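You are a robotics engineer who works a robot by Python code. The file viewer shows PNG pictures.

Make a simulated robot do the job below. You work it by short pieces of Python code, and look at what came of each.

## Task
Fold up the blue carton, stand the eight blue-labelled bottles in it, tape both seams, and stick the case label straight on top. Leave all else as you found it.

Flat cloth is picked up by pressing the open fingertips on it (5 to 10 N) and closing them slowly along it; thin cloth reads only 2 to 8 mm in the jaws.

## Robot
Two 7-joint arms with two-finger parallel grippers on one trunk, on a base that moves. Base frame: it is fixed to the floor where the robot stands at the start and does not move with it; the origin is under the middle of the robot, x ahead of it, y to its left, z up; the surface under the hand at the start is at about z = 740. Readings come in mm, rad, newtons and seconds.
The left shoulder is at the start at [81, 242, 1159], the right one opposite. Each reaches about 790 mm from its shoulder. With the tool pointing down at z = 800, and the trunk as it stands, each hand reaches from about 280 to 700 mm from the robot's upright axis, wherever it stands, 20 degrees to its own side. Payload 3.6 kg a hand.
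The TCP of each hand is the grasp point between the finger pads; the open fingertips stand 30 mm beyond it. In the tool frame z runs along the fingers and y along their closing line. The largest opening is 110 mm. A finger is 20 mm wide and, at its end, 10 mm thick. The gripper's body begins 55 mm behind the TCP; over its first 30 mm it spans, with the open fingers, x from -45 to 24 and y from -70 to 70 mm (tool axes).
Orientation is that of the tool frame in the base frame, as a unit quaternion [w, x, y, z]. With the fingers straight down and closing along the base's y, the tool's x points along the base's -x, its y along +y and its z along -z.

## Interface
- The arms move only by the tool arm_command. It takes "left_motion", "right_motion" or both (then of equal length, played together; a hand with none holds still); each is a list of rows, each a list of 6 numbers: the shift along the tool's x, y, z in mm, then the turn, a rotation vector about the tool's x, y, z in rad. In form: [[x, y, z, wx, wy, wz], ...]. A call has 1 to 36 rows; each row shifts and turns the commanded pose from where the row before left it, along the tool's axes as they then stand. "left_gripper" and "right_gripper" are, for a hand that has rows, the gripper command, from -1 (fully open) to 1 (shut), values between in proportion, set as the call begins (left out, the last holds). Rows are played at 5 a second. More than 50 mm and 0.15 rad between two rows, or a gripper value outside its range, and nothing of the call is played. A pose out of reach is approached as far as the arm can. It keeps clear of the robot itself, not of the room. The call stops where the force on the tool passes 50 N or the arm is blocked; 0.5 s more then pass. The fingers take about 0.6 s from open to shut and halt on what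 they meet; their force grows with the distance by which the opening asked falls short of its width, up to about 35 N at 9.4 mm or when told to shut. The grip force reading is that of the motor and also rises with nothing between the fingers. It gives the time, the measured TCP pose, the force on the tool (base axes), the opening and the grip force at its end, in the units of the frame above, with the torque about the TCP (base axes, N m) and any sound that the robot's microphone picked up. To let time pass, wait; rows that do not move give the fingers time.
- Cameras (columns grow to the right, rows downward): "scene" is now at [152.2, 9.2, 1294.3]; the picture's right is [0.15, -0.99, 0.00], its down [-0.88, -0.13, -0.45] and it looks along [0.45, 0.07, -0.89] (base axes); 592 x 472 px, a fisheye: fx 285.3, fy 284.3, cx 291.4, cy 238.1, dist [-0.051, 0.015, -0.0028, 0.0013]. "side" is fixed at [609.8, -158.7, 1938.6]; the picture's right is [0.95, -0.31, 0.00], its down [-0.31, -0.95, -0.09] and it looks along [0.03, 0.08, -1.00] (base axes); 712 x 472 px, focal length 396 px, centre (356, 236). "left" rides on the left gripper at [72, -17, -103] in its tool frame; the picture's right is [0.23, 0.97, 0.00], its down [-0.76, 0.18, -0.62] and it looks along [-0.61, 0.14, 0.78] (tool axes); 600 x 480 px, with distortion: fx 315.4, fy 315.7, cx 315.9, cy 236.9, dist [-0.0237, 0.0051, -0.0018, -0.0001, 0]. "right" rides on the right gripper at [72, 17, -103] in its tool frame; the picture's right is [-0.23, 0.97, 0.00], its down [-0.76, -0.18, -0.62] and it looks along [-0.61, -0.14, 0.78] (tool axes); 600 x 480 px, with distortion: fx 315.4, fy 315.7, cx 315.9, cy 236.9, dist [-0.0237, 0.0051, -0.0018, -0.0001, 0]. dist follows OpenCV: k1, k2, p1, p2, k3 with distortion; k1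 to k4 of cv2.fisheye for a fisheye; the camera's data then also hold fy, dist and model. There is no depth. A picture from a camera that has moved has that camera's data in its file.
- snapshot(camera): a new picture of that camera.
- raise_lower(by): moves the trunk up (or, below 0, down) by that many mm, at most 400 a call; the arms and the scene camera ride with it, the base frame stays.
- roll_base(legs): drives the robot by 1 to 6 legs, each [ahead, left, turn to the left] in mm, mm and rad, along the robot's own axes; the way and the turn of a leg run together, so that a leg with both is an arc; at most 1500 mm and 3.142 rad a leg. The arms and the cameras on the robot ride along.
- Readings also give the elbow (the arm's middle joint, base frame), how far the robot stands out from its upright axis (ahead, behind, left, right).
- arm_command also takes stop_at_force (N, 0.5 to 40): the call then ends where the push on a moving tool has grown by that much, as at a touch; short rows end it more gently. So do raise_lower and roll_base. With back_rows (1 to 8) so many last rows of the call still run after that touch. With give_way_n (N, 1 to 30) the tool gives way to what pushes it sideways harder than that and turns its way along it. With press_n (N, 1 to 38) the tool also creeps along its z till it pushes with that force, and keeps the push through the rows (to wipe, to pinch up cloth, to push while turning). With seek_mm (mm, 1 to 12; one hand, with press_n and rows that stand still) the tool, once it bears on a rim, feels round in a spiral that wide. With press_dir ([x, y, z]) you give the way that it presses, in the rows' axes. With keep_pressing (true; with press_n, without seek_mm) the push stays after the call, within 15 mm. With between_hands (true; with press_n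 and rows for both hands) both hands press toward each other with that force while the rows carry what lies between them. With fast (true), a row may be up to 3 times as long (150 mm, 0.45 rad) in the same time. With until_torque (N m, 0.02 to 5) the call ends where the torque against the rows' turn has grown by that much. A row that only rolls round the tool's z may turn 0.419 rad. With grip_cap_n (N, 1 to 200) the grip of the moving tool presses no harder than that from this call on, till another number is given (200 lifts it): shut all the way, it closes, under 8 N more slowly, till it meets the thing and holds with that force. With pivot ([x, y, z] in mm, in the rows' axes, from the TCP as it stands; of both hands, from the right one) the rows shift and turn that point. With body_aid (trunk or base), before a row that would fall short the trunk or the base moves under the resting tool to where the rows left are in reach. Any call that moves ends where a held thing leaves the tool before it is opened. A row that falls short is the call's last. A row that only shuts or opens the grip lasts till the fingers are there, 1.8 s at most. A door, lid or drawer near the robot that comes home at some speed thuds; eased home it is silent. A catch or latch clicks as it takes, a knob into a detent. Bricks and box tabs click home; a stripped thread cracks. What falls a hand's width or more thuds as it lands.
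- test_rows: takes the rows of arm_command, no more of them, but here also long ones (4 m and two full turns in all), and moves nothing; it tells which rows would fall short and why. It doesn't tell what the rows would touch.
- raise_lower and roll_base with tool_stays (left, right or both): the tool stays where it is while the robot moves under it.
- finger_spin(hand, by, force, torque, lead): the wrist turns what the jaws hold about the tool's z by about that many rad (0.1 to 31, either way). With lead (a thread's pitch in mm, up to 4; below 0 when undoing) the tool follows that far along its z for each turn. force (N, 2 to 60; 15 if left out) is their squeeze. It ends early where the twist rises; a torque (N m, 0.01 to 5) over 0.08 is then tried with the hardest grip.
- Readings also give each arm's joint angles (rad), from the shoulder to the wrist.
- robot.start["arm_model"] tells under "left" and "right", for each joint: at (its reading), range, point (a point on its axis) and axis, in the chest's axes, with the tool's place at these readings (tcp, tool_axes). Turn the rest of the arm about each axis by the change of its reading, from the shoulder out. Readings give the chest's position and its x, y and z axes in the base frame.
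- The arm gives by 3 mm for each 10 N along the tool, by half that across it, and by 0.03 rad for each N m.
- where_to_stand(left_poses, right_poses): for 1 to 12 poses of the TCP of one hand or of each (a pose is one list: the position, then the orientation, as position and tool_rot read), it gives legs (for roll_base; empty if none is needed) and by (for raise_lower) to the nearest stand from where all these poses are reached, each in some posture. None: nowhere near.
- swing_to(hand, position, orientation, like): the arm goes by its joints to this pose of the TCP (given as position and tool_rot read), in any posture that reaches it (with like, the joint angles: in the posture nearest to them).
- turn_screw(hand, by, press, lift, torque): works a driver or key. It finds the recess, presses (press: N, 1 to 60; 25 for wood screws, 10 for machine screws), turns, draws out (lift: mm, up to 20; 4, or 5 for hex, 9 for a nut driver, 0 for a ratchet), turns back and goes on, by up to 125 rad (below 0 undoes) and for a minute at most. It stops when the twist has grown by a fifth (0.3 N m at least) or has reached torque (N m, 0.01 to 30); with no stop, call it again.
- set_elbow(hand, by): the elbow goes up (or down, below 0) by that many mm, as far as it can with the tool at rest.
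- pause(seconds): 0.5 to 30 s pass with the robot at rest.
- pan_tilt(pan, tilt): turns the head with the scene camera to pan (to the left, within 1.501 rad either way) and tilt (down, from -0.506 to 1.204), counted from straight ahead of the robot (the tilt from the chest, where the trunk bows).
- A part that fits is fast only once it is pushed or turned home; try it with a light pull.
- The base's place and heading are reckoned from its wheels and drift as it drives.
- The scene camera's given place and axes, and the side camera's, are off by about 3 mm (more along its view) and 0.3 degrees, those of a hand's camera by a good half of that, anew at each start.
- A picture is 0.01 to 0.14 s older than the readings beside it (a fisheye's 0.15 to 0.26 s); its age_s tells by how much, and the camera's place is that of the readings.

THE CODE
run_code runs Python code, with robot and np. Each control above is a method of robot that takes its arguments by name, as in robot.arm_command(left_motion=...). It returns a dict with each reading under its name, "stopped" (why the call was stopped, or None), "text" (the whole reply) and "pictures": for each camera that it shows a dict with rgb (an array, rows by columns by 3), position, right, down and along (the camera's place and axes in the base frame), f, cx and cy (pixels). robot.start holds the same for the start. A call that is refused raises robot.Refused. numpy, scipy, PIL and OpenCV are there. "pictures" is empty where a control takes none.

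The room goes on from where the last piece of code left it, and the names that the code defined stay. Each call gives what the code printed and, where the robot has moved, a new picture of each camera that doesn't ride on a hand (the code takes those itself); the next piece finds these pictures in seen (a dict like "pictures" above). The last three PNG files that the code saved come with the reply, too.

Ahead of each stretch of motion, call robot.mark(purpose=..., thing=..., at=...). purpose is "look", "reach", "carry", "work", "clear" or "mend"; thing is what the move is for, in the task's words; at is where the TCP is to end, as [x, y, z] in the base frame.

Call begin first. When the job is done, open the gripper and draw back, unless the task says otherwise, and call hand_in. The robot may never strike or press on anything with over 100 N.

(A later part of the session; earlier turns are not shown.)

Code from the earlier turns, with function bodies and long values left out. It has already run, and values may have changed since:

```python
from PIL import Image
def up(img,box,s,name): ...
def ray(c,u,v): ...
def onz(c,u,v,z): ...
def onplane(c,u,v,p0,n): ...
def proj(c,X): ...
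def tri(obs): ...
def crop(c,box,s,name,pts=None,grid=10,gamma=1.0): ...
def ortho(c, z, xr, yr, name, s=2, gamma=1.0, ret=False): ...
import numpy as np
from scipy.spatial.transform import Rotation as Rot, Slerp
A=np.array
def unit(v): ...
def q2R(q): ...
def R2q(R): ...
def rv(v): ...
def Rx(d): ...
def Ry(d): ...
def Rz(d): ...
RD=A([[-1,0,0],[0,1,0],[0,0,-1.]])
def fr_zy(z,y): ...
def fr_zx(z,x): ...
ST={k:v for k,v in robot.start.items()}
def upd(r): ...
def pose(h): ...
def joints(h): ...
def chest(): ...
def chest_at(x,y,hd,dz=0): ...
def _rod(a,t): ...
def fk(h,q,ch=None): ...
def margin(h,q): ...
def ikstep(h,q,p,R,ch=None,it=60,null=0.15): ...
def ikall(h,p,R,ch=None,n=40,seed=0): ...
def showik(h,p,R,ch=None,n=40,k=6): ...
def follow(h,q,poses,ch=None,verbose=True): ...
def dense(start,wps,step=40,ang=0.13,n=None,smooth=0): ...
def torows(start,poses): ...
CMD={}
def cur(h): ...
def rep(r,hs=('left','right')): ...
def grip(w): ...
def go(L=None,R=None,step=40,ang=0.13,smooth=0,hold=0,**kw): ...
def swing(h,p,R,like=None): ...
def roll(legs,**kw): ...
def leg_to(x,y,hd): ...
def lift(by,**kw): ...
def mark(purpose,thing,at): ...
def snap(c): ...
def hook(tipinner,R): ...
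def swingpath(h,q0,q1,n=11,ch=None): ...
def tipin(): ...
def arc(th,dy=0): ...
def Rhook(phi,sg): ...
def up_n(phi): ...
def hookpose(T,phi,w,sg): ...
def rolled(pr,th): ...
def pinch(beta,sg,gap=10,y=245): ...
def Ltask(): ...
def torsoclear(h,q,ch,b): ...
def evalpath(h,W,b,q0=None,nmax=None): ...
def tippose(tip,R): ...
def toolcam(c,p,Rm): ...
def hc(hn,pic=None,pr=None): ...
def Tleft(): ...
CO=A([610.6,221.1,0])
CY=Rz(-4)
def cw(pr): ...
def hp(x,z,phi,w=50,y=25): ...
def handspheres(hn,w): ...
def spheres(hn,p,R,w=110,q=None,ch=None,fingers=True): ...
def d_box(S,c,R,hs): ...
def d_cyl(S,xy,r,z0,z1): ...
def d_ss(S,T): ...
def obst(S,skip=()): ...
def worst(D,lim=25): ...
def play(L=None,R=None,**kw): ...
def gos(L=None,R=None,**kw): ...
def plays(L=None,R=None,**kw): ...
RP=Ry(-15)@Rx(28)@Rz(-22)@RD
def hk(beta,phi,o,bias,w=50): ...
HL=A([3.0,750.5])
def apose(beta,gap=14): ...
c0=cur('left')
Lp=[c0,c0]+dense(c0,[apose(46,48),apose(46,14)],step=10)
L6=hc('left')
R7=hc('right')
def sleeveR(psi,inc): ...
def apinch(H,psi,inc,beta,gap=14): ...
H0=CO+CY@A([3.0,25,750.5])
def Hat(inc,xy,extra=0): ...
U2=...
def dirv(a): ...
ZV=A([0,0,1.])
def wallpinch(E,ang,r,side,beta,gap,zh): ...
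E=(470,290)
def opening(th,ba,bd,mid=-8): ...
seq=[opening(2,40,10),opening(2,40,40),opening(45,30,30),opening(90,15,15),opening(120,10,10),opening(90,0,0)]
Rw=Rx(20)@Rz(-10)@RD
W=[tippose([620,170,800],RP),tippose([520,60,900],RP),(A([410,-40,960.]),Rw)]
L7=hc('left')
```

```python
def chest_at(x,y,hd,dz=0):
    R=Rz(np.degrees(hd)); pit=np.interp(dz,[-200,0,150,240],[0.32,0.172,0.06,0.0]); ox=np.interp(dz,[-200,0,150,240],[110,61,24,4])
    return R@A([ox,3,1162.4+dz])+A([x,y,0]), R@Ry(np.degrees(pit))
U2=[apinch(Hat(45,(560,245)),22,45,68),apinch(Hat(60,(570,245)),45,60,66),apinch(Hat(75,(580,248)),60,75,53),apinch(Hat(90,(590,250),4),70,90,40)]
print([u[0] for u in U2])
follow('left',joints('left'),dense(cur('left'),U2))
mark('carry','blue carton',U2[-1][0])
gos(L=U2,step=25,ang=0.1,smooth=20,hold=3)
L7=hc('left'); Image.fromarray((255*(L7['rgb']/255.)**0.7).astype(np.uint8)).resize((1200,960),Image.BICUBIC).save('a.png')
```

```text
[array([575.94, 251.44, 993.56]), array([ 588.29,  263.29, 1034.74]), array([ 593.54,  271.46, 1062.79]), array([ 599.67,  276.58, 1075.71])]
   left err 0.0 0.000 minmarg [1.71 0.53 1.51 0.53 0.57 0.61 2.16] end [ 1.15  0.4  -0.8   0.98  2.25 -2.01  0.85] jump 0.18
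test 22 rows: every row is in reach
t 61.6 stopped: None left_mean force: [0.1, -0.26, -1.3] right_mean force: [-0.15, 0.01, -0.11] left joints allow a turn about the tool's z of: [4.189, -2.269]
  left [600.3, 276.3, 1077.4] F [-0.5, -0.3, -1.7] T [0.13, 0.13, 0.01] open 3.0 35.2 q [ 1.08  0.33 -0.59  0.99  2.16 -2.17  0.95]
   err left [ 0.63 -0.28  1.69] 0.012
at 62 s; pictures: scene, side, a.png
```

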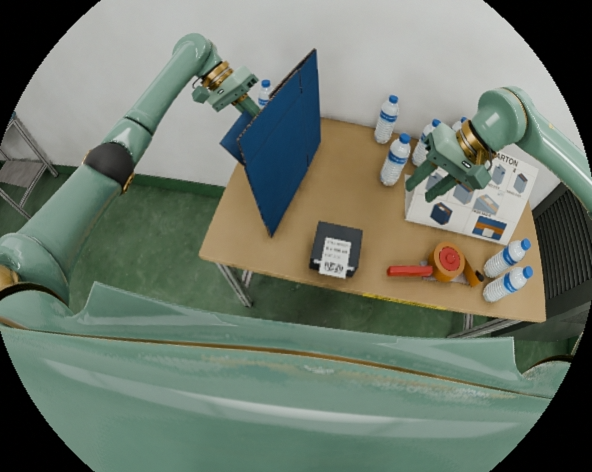

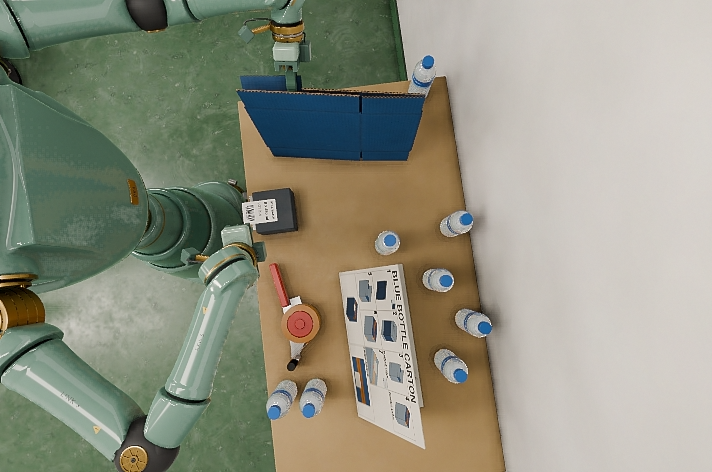

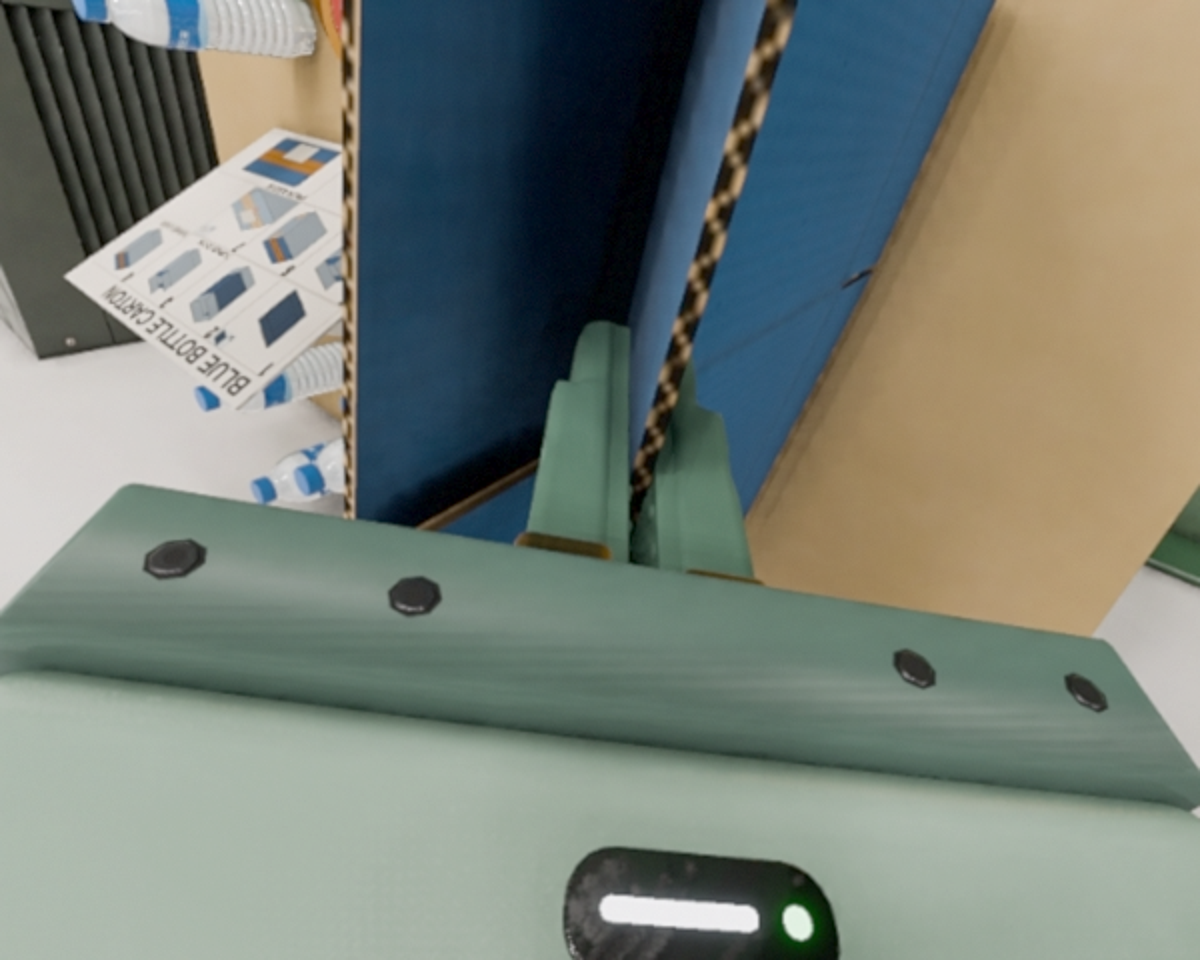

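```python
C4=snap('scene');S4=snap('side')
crop(C4,(200,35,340,245),6,'a.png',gamma=0.7)
crop(S4,(230,60,440,175),7,'b.png',gamma=0.7)
```

```text
at 62 s; pictures: a.png, b.png
```

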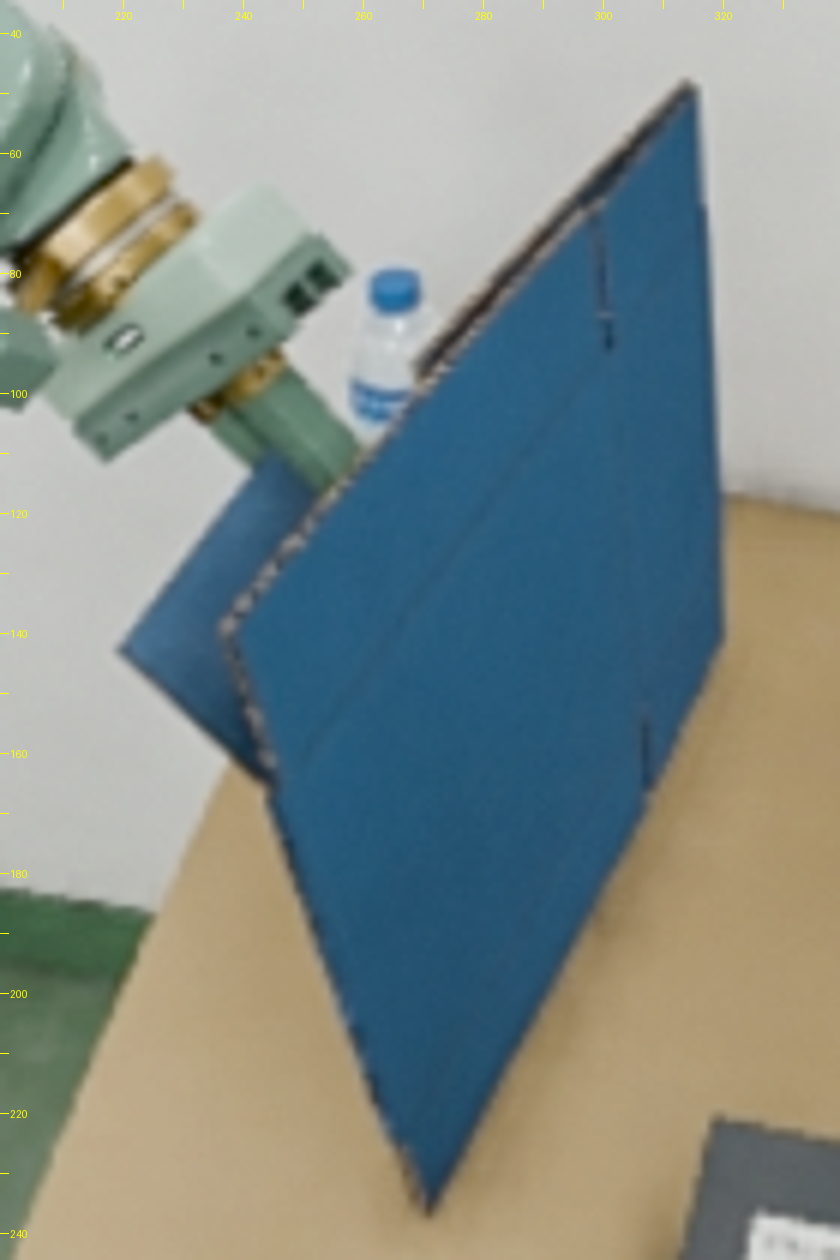

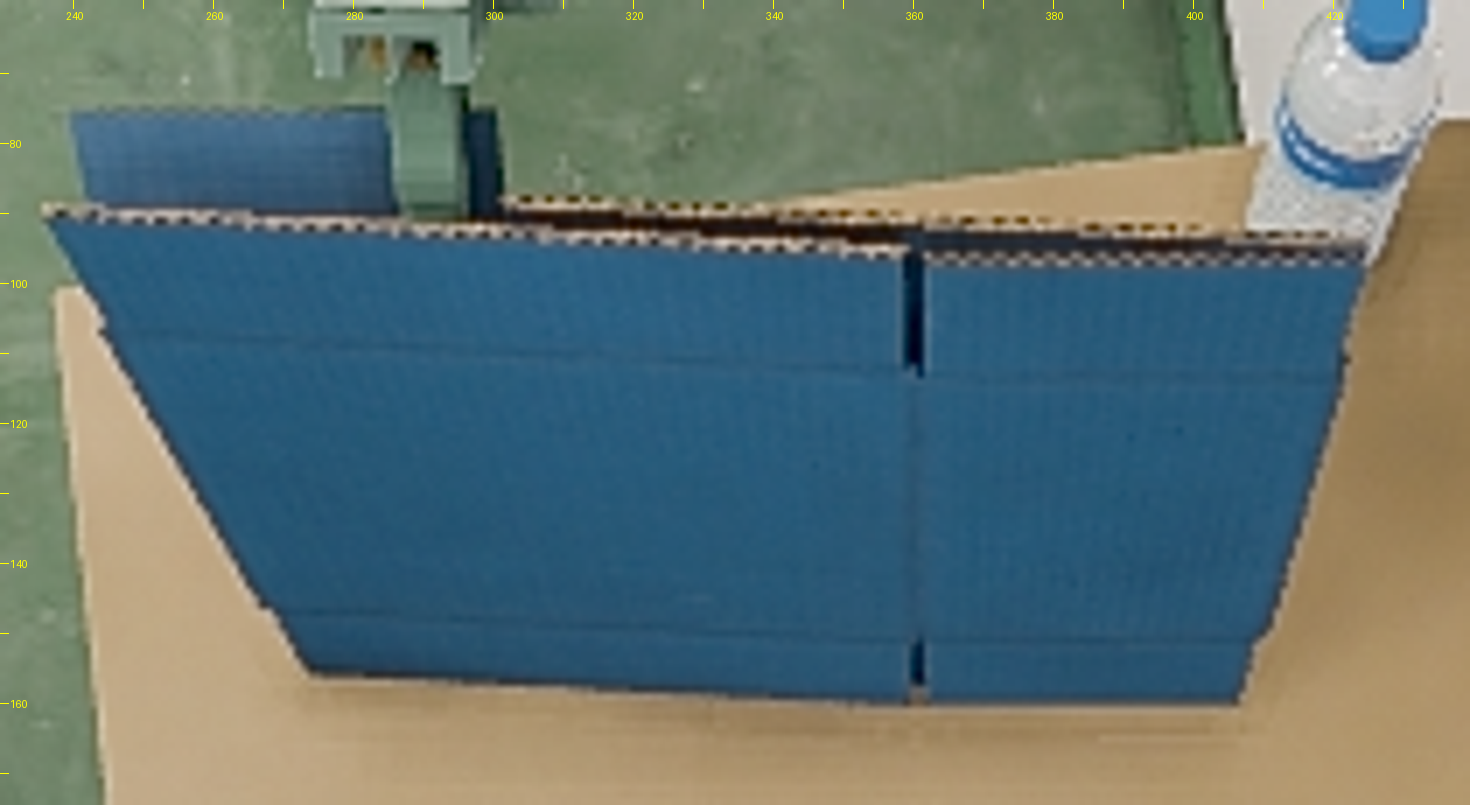

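```python
pts={'top near':((235.7,90.5),(238.3,139.5)),'top slot':((358.5,96),(297.5,69)),'top far':((424.3,97),(315.5,49.5)),'bot near':((273.5,155.5),(271,236.8)),'bot far':((406.5,160),(320,141)),'slot root':((360.3,112.5),(301,93)),'a tip':((239.5,75.5),(219.3,142.8))}
for k,(a_,b_) in pts.items(): print(k,tri([(S4,*a_),(C4,*b_)]))
# d's top edge by the left hand camera, on z=1113
for z in(1110,1115): print(onz(L7,174.5,10,z),onz(L7,174.5,250,z))
print(ST['robot x, y, heading'])
```

```text
top near (array([ 481.66,  290.02, 1112.18]), [1.4, 1.4])
top slot (array([ 730.23,  195.19, 1117.43]), [0.3, 0.3])
top far (array([ 865.4 ,  150.92, 1112.94]), [0.5, 0.5])
bot near (array([477.75, 253.36, 752.95]), [0.1, 0.1])
bot far (array([860.9 , 114.72, 753.16]), [0.3, 0.3])
slot root (array([ 732.32,  186.49, 1044.44]), [1.3, 1.3])
a tip (array([ 496.33,  331.79, 1091.19]), [1.7, 1.7])
[ 531.44  255.7  1110.  ] [ 617.92  218.37 1110.  ]
[ 533.18  264.03 1115.  ] [ 612.1   229.96 1115.  ]
[24.6, 178.7, -0.103]
at 62 s; pictures: none, as the robot has not moved
```

```python
dD=-20.9
def dpose(beta,gap,r=78,E=(480.5,284.5),ang=dD,zh=1047):
    n=dirv(ang-90); b=np.radians(beta); z=-(n*np.sin(b)+ZV*np.cos(b))
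    return A([E[0],E[1],zh])+r*dirv(ang)-(gap+30)*z,fr_zx(z,-dirv(ang))
SL=spheres('left',*pose('left'),3)
for bt in(18,22,26):
    print(bt,[round(d_ss(SL,spheres('right',*dpose(bt,g),78))) for g in(100,60,20)])
W=[(A([500,120,1190.]),dpose(22,100)[1]),dpose(22,85)]
follow('right',joints('right'),dense(cur('right'),W+[dpose(22,20)]))
go(R=W+[dpose(22,20)],test=True)
mark('reach','blue carton',dpose(22,20)[0])
gos(R=W,smooth=40,step=35,rg=grip(78))
R8=hc('right'); 
crop(R8,(0,0,600,480),2,'a.png',pts=[A([480.5,284.5,1047])+r_*dirv(dD)+70*(ZV+0.1*dirv(dD+90)) for r_ in(3,30,60,90,120)],gamma=0.7,grid=20)
```

```text
18 [19, 14, 11]
22 [26, 19, 17]
26 [33, 23, 17]
   right err 0.0 0.000 minmarg [1.19 0.39 0.85 0.54 1.02 1.38 0.63] end [ 1.63 -0.01 -1.71  1.16 -1.8   1.25 -2.08] jump 0.14
test 10 rows: every row is in reach
test 9 rows: every row is in reach
t 63.9 stopped: None right joints allow a turn about the tool's z of: [5.411, -0.873]
  right [534.1, 217.6, 1154.1] F [-0.7, -0.7, 0.4] T [-0.02, 0.0, 0.0] open 77.8 0.0 q [ 1.65  0.1  -1.54  1.31 -1.94  1.45 -2.09]
   err right [-3.9   1.17  0.47] 0.004
at 64 s; pictures: scene, side, a.png
```

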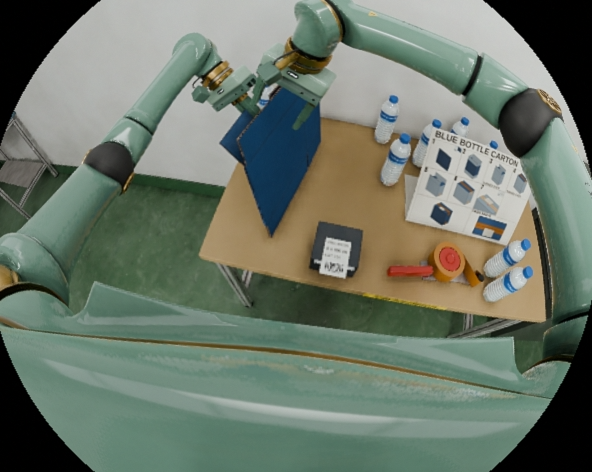

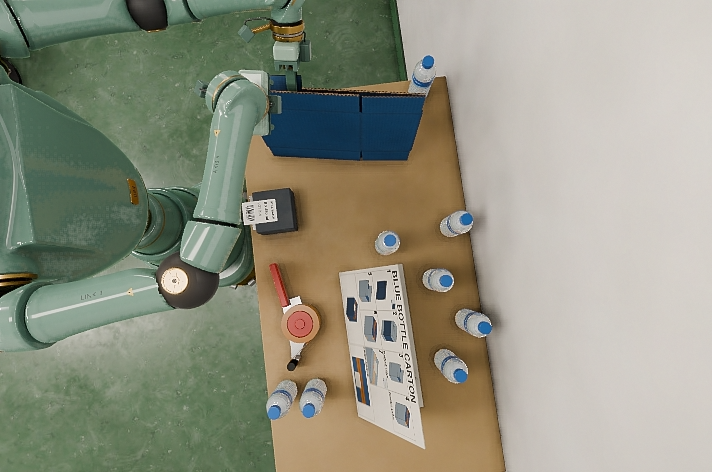

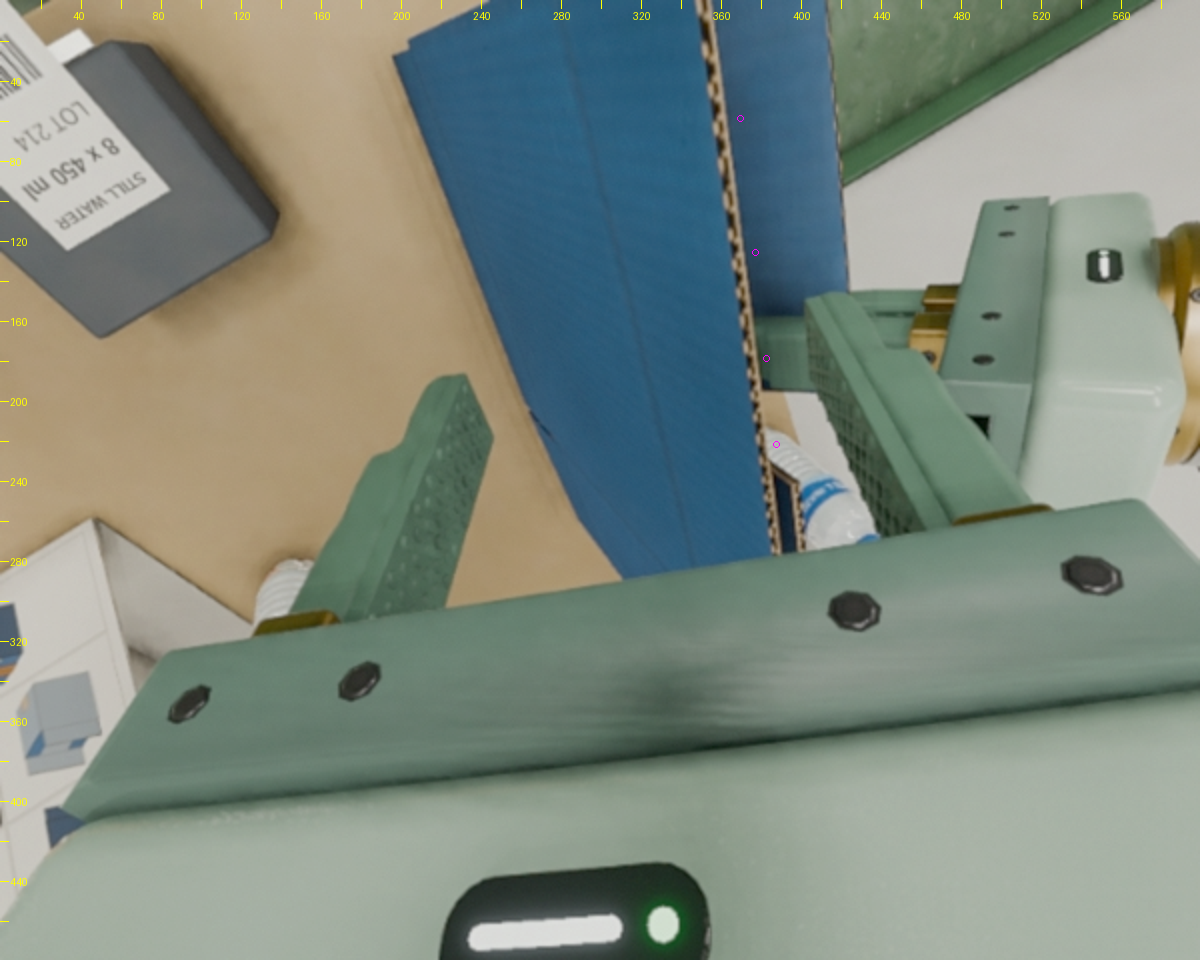

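```python
nR=dirv(dD-90)
for u,v in((283,20),(301,110),(345,278)):
    X=onz(R8,u,v,1047); d_=X-A([480.5,284.5,1047]); print(round(d_@dirv(dD),1),round(d_@nR,1))
for u,v in((354,20),(387,270)):
    X=onz(R8,u,v,1117); d_=X-A([480.5,284.5,1047]); print('top',round(d_@dirv(dD),1),round(d_@nR,1))
CMD.pop('right',None)
off=np.mean([(onz(R8,u,v,1047)-A([480.5,284.5,1047]))@nR for u,v in((301,110),(345,278))])-1.6
off=float(np.clip(off,-3,3)); print('off',off)
Eg=A([480.5,284.5,0])+off*nR
g=dpose(22,20,E=Eg)
mark('reach','blue carton',g[0])
gos(R=[g],step=16)
r=play(R=[g]*6,rg=1)
rep(r,('left',))
R8=hc('right'); Image.fromarray((255*(R8['rgb']/255.)**0.7).astype(np.uint8)).save('a.png')
```

```text
10.9 6.5
61.1 9.1
224.7 7.4
top 14.3 -2.0
top 159.7 -2.7
off 3.0
test 5 rows: every row is in reach
t 65.3 stopped: None right joints allow a turn about the tool's z of: [5.411, -0.873]
  right [547.7, 236.8, 1094.0] F [-0.4, 0.4, -0.3] T [-0.02, -0.04, -0.02] open 77.8 0.1 q [ 1.55  0.01 -1.58  1.17 -1.96  1.36 -2.12]
   err right [2.08 0.43 0.64] 0.004
t 67.1 stopped: None left_mean force: [1.11, 1.73, -0.6] right_mean force: [-1.14, -1.67, 0.06] right joints allow a turn about the tool's z of: [5.411, -0.873]
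  right [546.9, 234.5, 1092.3] F [-2.1, -1.5, 0.4] T [-0.31, 0.14, 0.13] open 2.8 35.3 q [ 1.55  0.01 -1.59  1.16 -1.96  1.37 -2.13]
   err right [ 1.28 -1.87 -1.06] 0.014
t 67.1 stopped: None left_mean force: [1.11, 1.73, -0.6] right_mean force: [-1.14, -1.67, 0.06] right joints allow a turn about the tool's z of: [5.411, -0.873]
  left [600.3, 278.2, 1077.4] F [1.2, 3.2, -0.5] T [0.25, 0.12, -0.19] open 3.0 35.1 q [ 1.09  0.33 -0.59  0.98  2.16 -2.18  0.94]
at 67 s; pictures: scene, side, a.png
```

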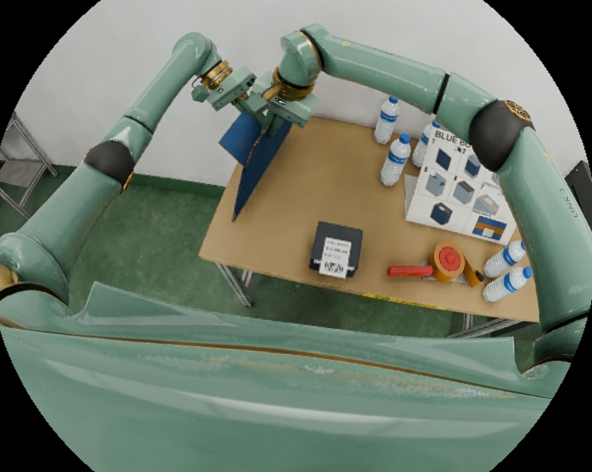

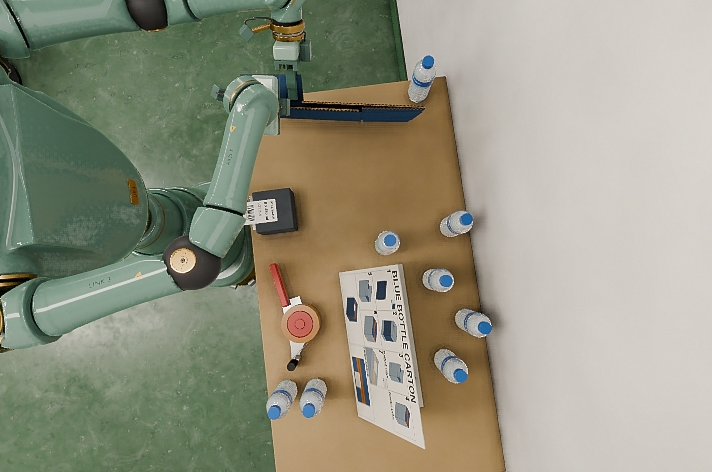

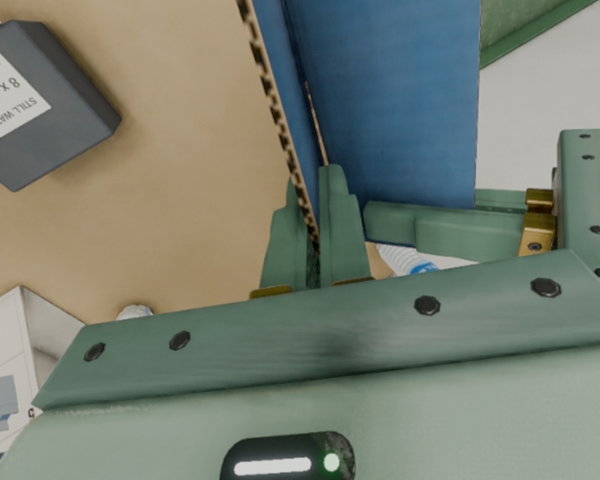

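```python
C4=snap('scene')
Xb=onz(C4,234,221,1044-291*np.cos(np.radians(19))); print('bottom near',Xb, np.degrees(np.arcsin(-((Xb-A([487,289,0]))@nR)/291)))
tilt0=float(np.degrees(np.arcsin(-((Xb-A([487,289,0]))@nR)/291)))
def both(E,angA,th,ba,bd,tilt=0,zh=1044):
    L_=wallpinch(E,angA,110,1,ba,14,zh); R_=wallpinch(E,angA-th,75,-1,bd,20,zh+3)
    if tilt:
        o=A([E[0],E[1],zh]); Q=rv(dirv(angA-th/2)*np.radians(tilt))
        L_=(o+Q@(L_[0]-o),Q@L_[1]); R_=(o+Q@(R_[0]-o),Q@R_[1])
    return L_,R_
pl,Rl=cur('left'); E0=(pl+44*Rl[:,2])-110*dirv(-20)-1.6*dirv(70); print(E0)
i0=both(E0,-20,2,40+tilt0,22-tilt0,tilt0,zh=E0[2])
for hn,ip in zip(('left','right'),i0):
    p_,R_=cur(hn); print(hn,ip[1].T@(p_-ip[0]),Rot.from_matrix(ip[1].T@R_).as_rotvec(degrees=True))
```

```text
bottom near [514.6  359.41 768.85] 15.062567574670924
[ 486.09  286.12 1042.  ]
left [-0.13  0.68  0.62] [-0.    0.18 -0.19]
right [ 1.42 -1.54 -3.7 ] [ 0.    0.16 -1.09]
at 67 s; pictures: none, as the robot has not moved
```

```python
OFS=[]
for hn,ip in zip(('left','right'),i0):
    p_,R_=cur(hn); OFS.append((ip[1].T@(p_-ip[0]),ip[1].T@R_))
def bothc(*a,**k): return [(p_+R_@o[0],R_@o[1]) for (p_,R_),o in zip(both(*a,**k),OFS)]
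def plan(th):
    E=[np.interp(th,[2,35,90,125],[486,515,560,560]),np.interp(th,[2,35,90,125],[286,295,325,315])]
    return bothc(E,np.interp(th,[2,35,90,125],[-20,-16,-7,15]),th,np.interp(th,[2,20,90],[55,55,40]),np.interp(th,[2,20,90],[7,7,12]),np.interp(th,[2,12],[15,0]),zh=1043)
ths=[4,6,9,12,16,20,25,30,35]
Pp=[plan(t_) for t_ in ths]
allp=[plan(t_) for t_ in ths+[45,55,65,75,90,105,115,125]]
print([round(d_ss(spheres('left',*a_,3,fingers=False),spheres('right',*b_,3,fingers=False))) for a_,b_ in allp])
play([x[0] for x in allp],[x[1] for x in allp],test=True)
mark('work','blue carton',Pp[-1][1][0])
r=play([x[0] for x in Pp]+[Pp[-1][0]]*2,[x[1] for x in Pp]+[Pp[-1][1]]*2,stop_at_force=28)
R8=hc('right'); Image.fromarray((255*(R8['rgb']/255.)**0.7).astype(np.uint8)).save('a.png')
```

```text
[24, 26, 30, 34, 39, 44, 48, 52, 56, 65, 73, 72, 65, 54, 49, 45, 42]
test 17 rows: every row is in reach
t 69.6 stopped: None left_mean force: [1.47, 2.24, 0.99] right_mean force: [-1.68, -1.7, -2.99] left joints allow a turn about the tool's z of: [3.665, -2.443] right joints allow a turn about the tool's z of: [5.061, -1.222]
  left [628.6, 301.9, 1071.3] F [1.2, 3.5, 1.6] T [0.16, 0.11, -0.86] open 2.8 35.6 q [ 1.2   0.27 -0.5   0.54  2.22 -2.18  0.68]
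  right [553.6, 230.2, 1097.2] F [-1.3, -3.3, -2.9] T [-0.22, 0.26, 0.75] open 2.9 35.7 q [ 1.65 -0.17 -1.7   0.92 -1.98  1.61 -1.77]
   err left [-2.22  2.55  2.  ] 0.021
   err right [ 0.58 -0.9  -1.75] 0.019
at 70 s; pictures: scene, side, a.png
```

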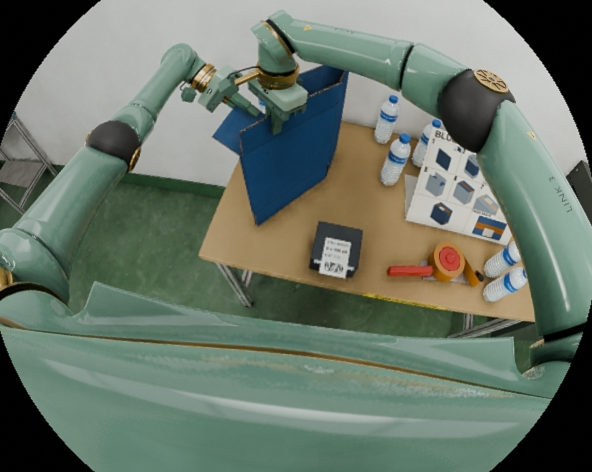

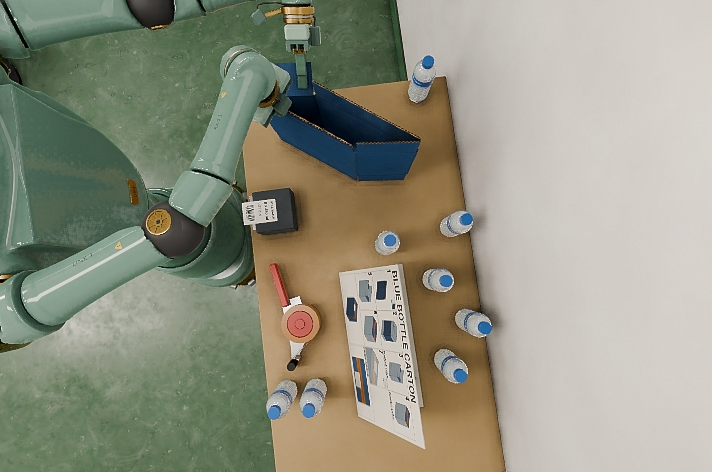

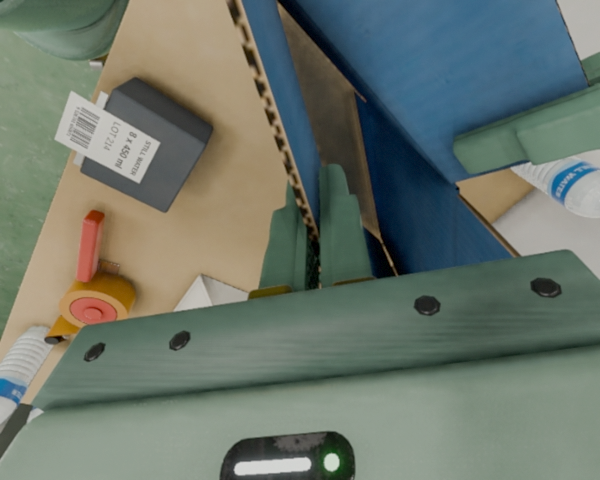

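```python
def tube(E,angA,th,zh):
    E=A([E[0],E[1],0.]); a=135*dirv(angA); d=272*dirv(angA-th)
    return [c+[0,0,z] for c in(E,E+a,E+a+d,E+d) for z in(zh-291,zh+3,zh+72)]
C4=snap('scene');S4=snap('side')
crop(C4,(190,40,370,240),5,'a.png',pts=tube((515,295),-16,35,1043),gamma=0.7)
crop(S4,(240,40,440,200),5,'b.png',pts=tube((515,295),-16,35,1043),gamma=0.7)
```

```text
at 70 s; pictures: a.png, b.png
```

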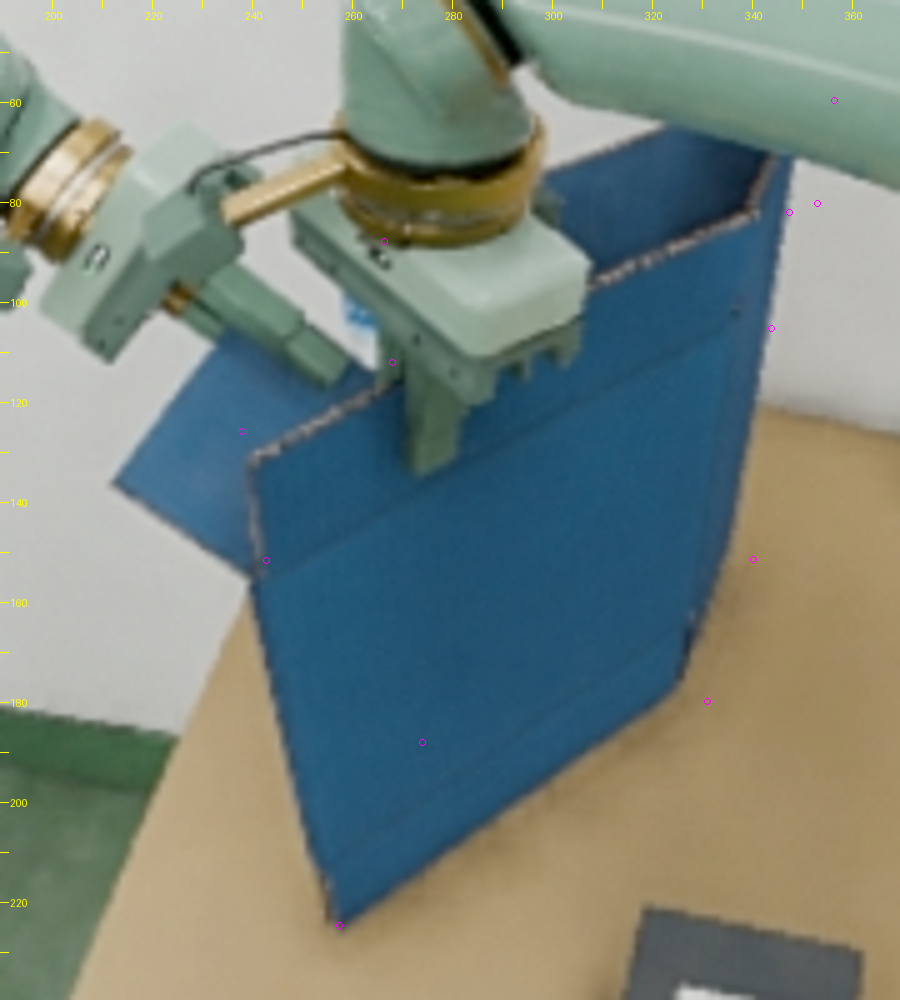

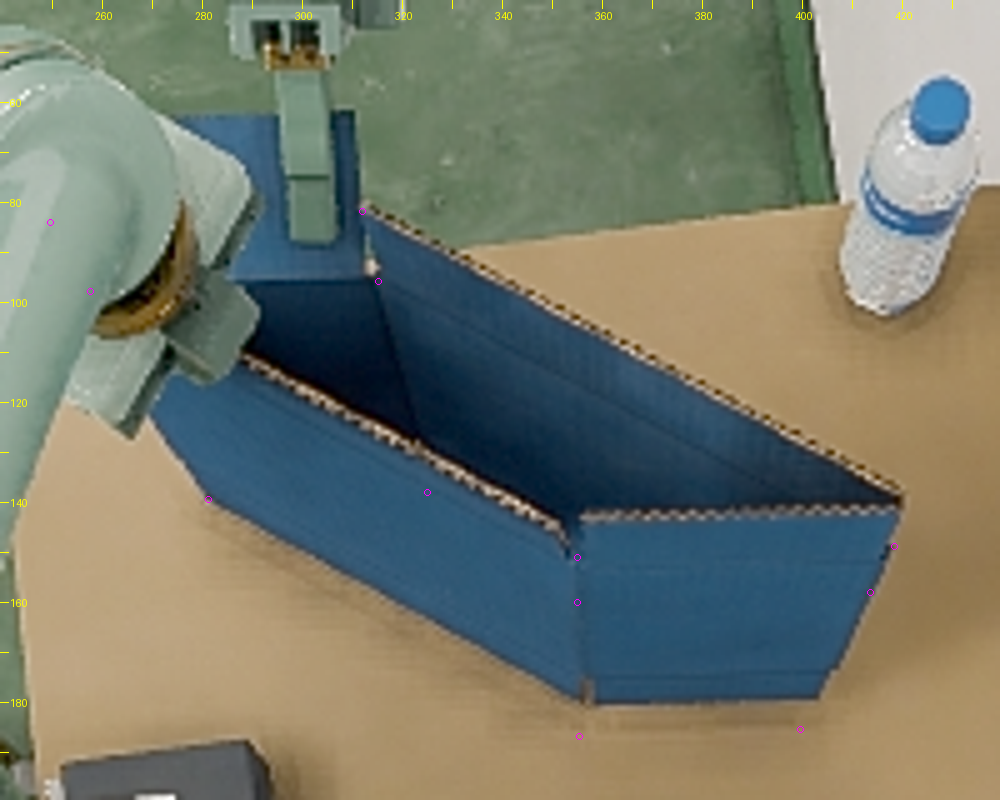

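```python
def plan(th,final=False):
    E=[np.interp(th,[35,90,125],[515,548,556]),np.interp(th,[35,90,125],[295,322,312])]
    angD=np.interp(th,[35,90,125],[-51,-94,-96])
    o=bothc(E,angD+th,th,np.interp(th,[20,90],[55,40]),np.interp(th,[20,90],[7,10]),0,zh=1043)
    pull=np.interp(th,[35,50],[0,1.5])*(0 if final else 1); v=unit(o[0][0]-o[1][0])
    return (o[0][0]+pull*v,o[0][1]),(o[1][0]-pull*v,o[1][1])
ths=list(np.arange(40,119,6.0))
Pp=[plan(t_) for t_ in ths]
mark('work','blue carton',Pp[-1][1][0])
r=plays([x[0] for x in Pp]+[Pp[-1][0]]*3,[x[1] for x in Pp]+[Pp[-1][1]]*3)
def Mcorner(E):
    out=[]
    for hn in('left','right'):
        p=pose(hn)[0]; F=A(r.get(hn+'_mean force',ST[hn+'_force'])); T=A(ST[hn+'_torque'])
        out.append(round(T[2]+np.cross((p-A([E[0],E[1],0]))/1000,F)[2],2))
    return out
print(Mcorner((554,314)))
C4=snap('scene');S4=snap('side')
crop(S4,(220,40,440,240),5,'b.png',pts=tube((554,314),22.4,118,1043),gamma=0.7)
```

```text
test 17 rows: every row is in reach
t 73.1 stopped: None left_mean force: [2.45, 4.14, 1.01] right_mean force: [-3.08, -4.46, -2.53] left joints allow a turn about the tool's z of: [4.189, -1.745] right joints allow a turn about the tool's z of: [4.014, -2.094]
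  left [645.7, 387.4, 1077.8] F [2.5, 4.9, 1.8] T [0.22, -0.12, -0.76] open 3.5 35.0 q [ 0.92  0.6  -0.47  1.25  1.85 -1.71  1.24]
  right [535.1, 240.5, 1099.3] F [-2.1, -4.3, -3.3] T [-0.35, 0.38, 0.63] open 3.7 35.0 q [ 1.65 -0.2  -1.69  1.02 -2.17  1.71 -0.9 ]
   err left [-0.    2.52  2.2 ] 0.016
   err right [ 1.17 -0.31  0.5 ] 0.026
[np.float64(-0.56), np.float64(0.49)]
at 73 s; pictures: scene, side, b.png
```

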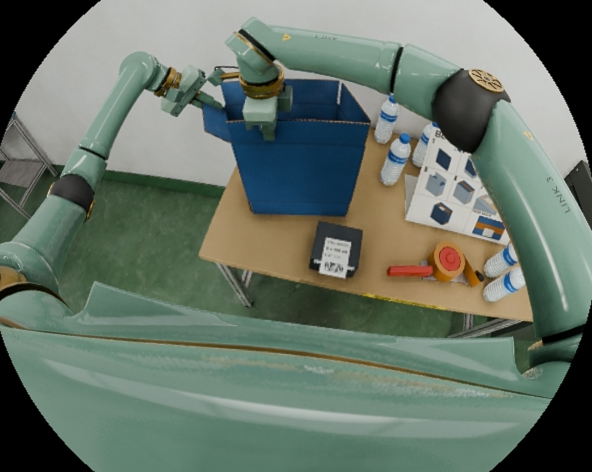

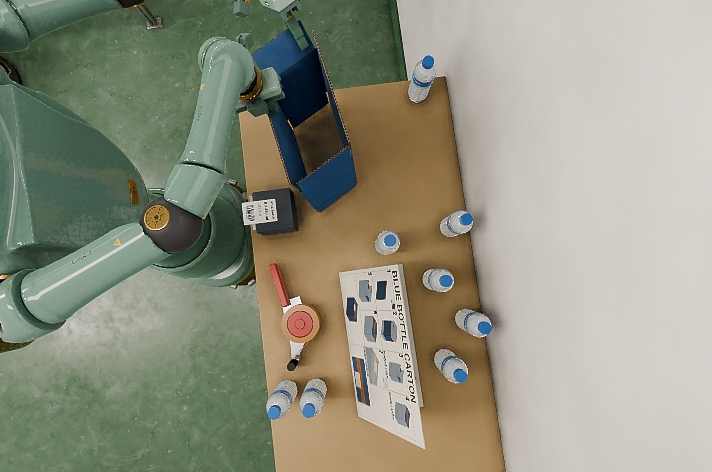

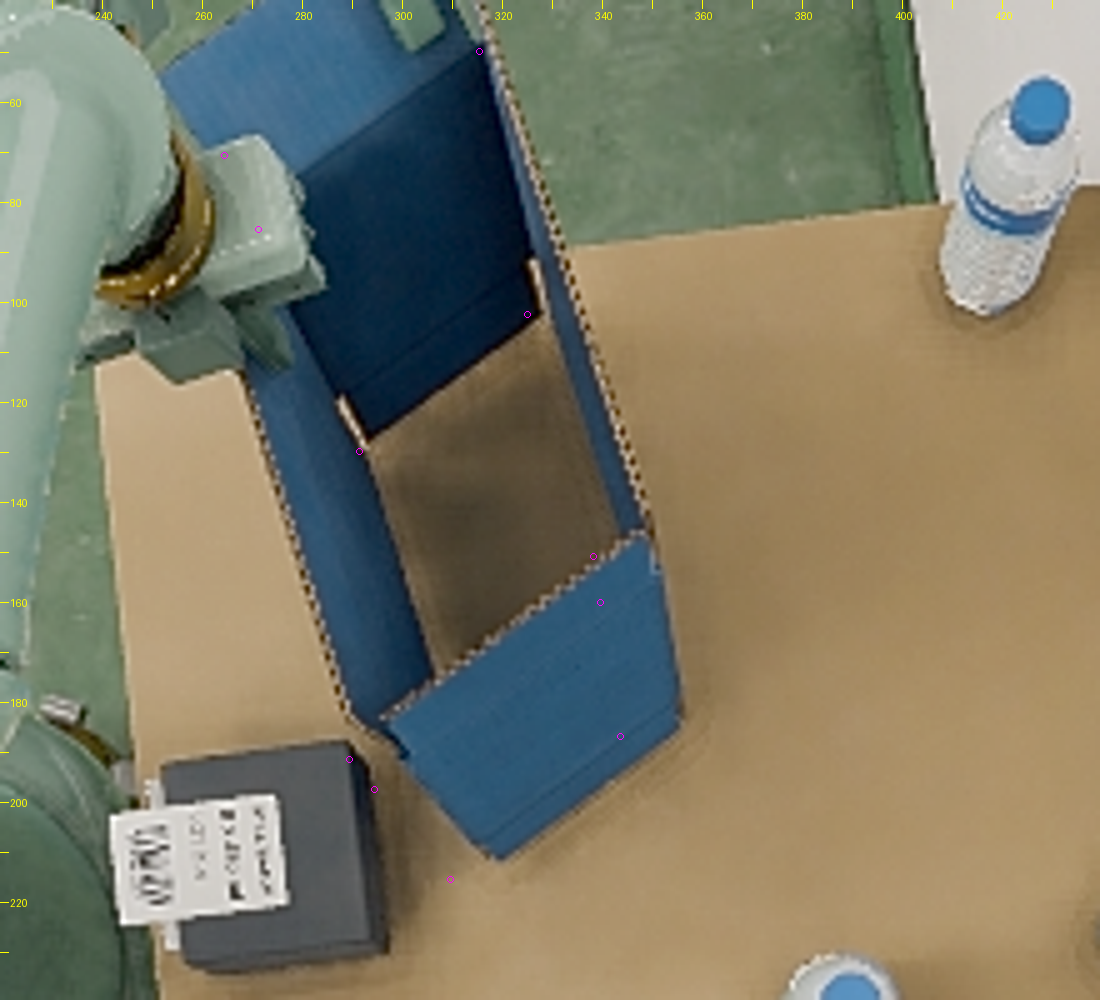

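```python
def quad(c,px,z):
    X=[onz(c,u,v,z) for u,v in px]; print(A(X).round(1))
    a=(X[1]-X[0]+X[3]-X[2])/2; d=(X[2]-X[0]+X[3]-X[1])/2
    aa,ad=np.degrees(np.arctan2(a[1],a[0])),np.degrees(np.arctan2(d[1],d[0])); print('A %.1f len %.1f D %.1f len %.1f theta %.1f'%(aa,np.linalg.norm(a),ad,np.linalg.norm(d),aa-ad))
quad(S4,[(291,129),(329,101.5),(319,211),(355.5,184)],752)
Pp=[plan(t_,True) for t_ in(113,108,103,98,94,91)]
mark('work','blue carton',Pp[-1][1][0])
r=plays([x[0] for x in Pp]+[Pp[-1][0]]*3,[x[1] for x in Pp]+[Pp[-1][1]]*3)
print(Mcorner((548,322)))
C4=snap('scene');S4=snap('side')
crop(S4,(220,40,440,240),5,'b.png',pts=tube((548,322),-3,91,1043),gamma=0.7)
```

```text
[[553.3 317.1 752. ]
 [691.4 364.6 752. ]
 [558.7  47.  752. ]
 [689.4  91.9 752. ]]
A 19.0 len 142.1 D -89.6 len 271.4 theta 108.6
test 9 rows: every row is in reach
t 74.9 stopped: None left_mean force: [6.23, 4.63, 0.34] right_mean force: [-5.84, -4.9, -1.81] left joints allow a turn about the tool's z of: [3.84, -2.269] right joints allow a turn about the tool's z of: [4.189, -2.094]
  left [659.3, 349.3, 1077.1] F [6.5, 4.4, 0.1] T [0.22, -0.31, -0.64] open 3.2 35.2 q [ 1.18  0.38 -0.54  0.71  2.01 -2.01  0.82]
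  right [530.7, 248.1, 1098.6] F [-5.7, -5.3, -2.1] T [-0.22, 0.65, 0.61] open 2.7 35.7 q [ 1.64 -0.22 -1.68  1.01 -2.17  1.71 -0.92]
   err left [-0.51  3.5   1.31] 0.012
   err right [ 0.09 -1.1  -0.02] 0.028
[np.float64(-0.29), np.float64(0.26)]
at 75 s; pictures: scene, side, b.png
```

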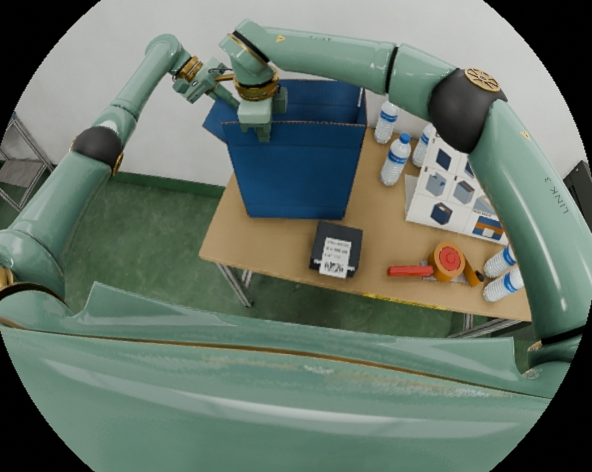

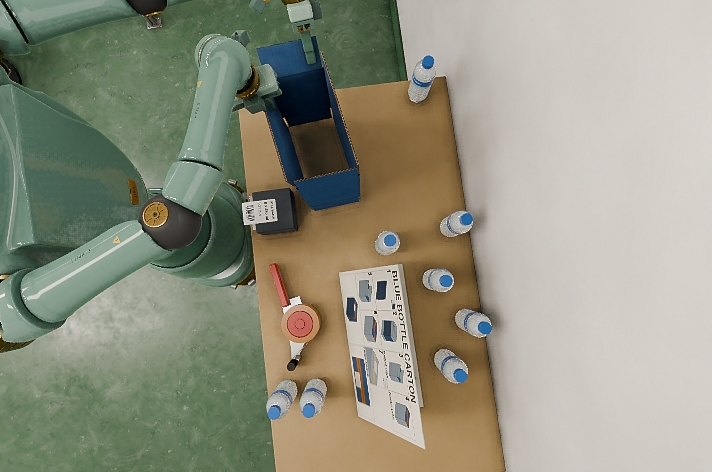

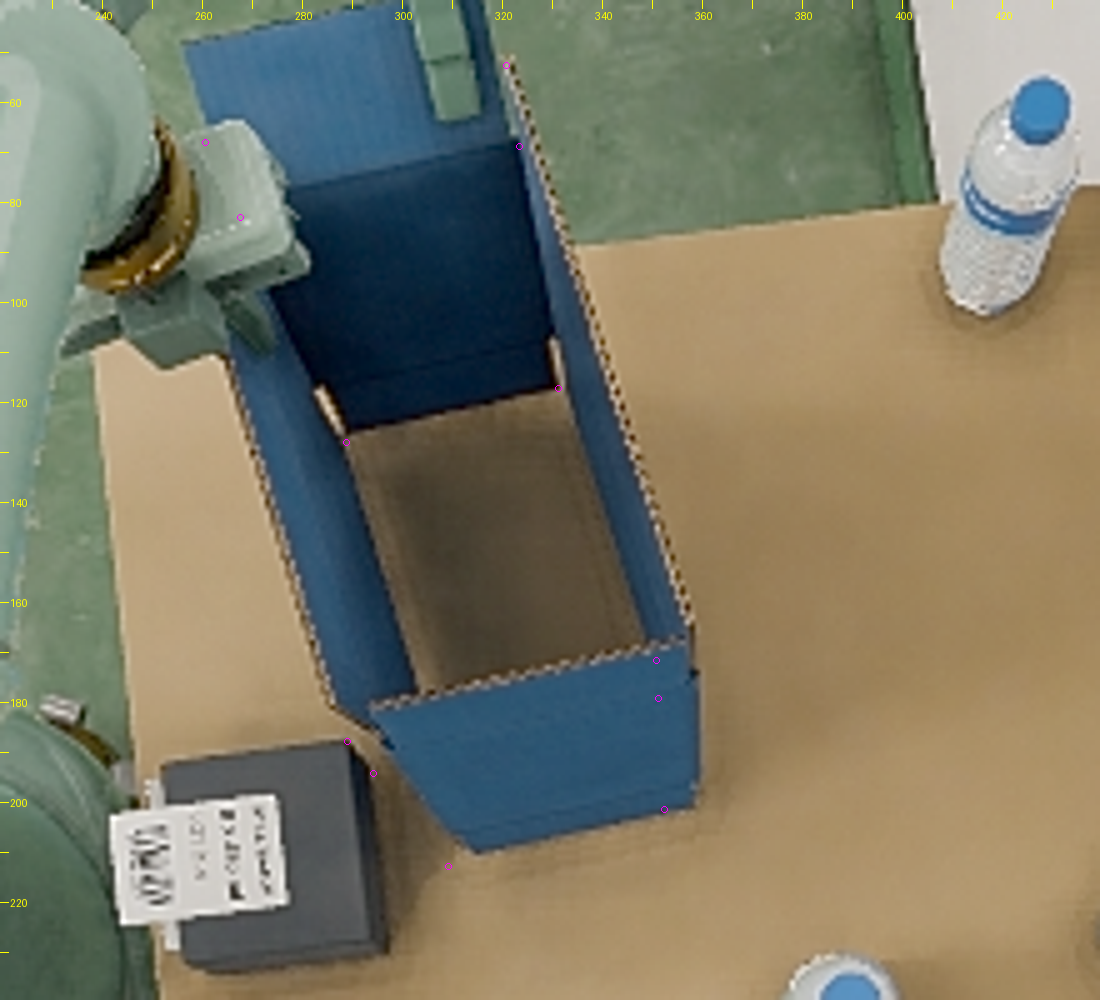

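```python
def plan(th,pull=4,bd=12,ba=40,zh=1043):
    o=bothc((548,320),-94+th,th,ba,bd,0,zh=zh); v=unit(o[0][0]-o[1][0])
    return (o[0][0]+pull*v,o[0][1]),(o[1][0]-pull*v,o[1][1])
Pp=[plan(t_,pl_) for t_,pl_ in((95,2),(102,3),(109,3.5),(116,3.5),(123,3.5),(130,3.5),(136,3.5),(141,3.5),(145,3.5))]
print([round(d_ss(spheres('left',*a_,3,fingers=False),spheres('right',*b_,3,fingers=False))) for a_,b_ in Pp])
mark('work','blue carton',Pp[-1][0][0])
r=plays([x[0] for x in Pp]+[Pp[-1][0]]*2,[x[1] for x in Pp]+[Pp[-1][1]]*2)
print(Mcorner((548,320)))
S4=snap('side'); crop(S4,(220,20,440,240),4,'a.png',pts=tube((548,320),51,145,1043),gamma=0.7)
Pp=[plan(t_,3) for t_ in(140,133,126,119,112,105,99,94,91)]
r=plays([x[0] for x in Pp]+[Pp[-1][0]]*3,[x[1] for x in Pp]+[Pp[-1][1]]*3)
print(Mcorner((548,320)))
C4=snap('scene');S5=snap('side')
crop(S5,(220,20,440,240),4,'b.png',pts=tube((548,320),-3,91,1043),gamma=0.7)
```

```text
[56, 55, 54, 51, 49, 46, 44, 42, 41]
test 11 rows: every row is in reach
t 77.3 stopped: None left_mean force: [1.53, 4.1, 0.79] right_mean force: [-1.97, -4.27, -2.55] left joints allow a turn about the tool's z of: [4.887, -1.047] right joints allow a turn about the tool's z of: [4.014, -2.269]
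  left [594.6, 430.6, 1077.0] F [0.4, 3.2, 1.4] T [0.32, -0.17, -0.67] open 3.5 35.3 q [ 0.61  0.84 -0.4   1.77  1.52 -1.46  1.84]
  right [527.9, 241.1, 1098.2] F [-0.8, -4.4, -3.5] T [-0.5, 0.38, 0.67] open 3.6 34.9 q [ 1.65 -0.18 -1.7   1.09 -2.2   1.69 -0.86]
   err left [-0.6   2.87  1.62] 0.012
   err right [ 0.47 -3.23 -0.42] 0.030
[np.float64(-0.65), np.float64(0.6)]
test 12 rows: every row is in reach
t 80.2 stopped: None left_mean force: [1.64, 2.75, -0.26] right_mean force: [-1.71, -2.86, -1.21] left joints allow a turn about the tool's z of: [3.84, -2.269] right joints allow a turn about the tool's z of: [4.014, -2.269]
  left [662.3, 346.7, 1076.8] F [0.5, 2.5, 0.5] T [0.08, -0.32, -0.29] open 3.2 34.7 q [ 1.2   0.37 -0.56  0.69  2.01 -1.98  0.8 ]
  right [527.6, 244.7, 1098.6] F [-0.6, -1.9, -1.4] T [-0.05, 0.46, 0.12] open 2.9 34.7 q [ 1.65 -0.18 -1.69  1.1  -2.2   1.69 -0.84]
   err left [0.36 0.74 1.42] 0.007
   err right [ 1.36 -1.13 -0.01] 0.016
[np.float64(-0.02), np.float64(0.05)]
at 80 s; pictures: scene, side, a.png, b.png
```

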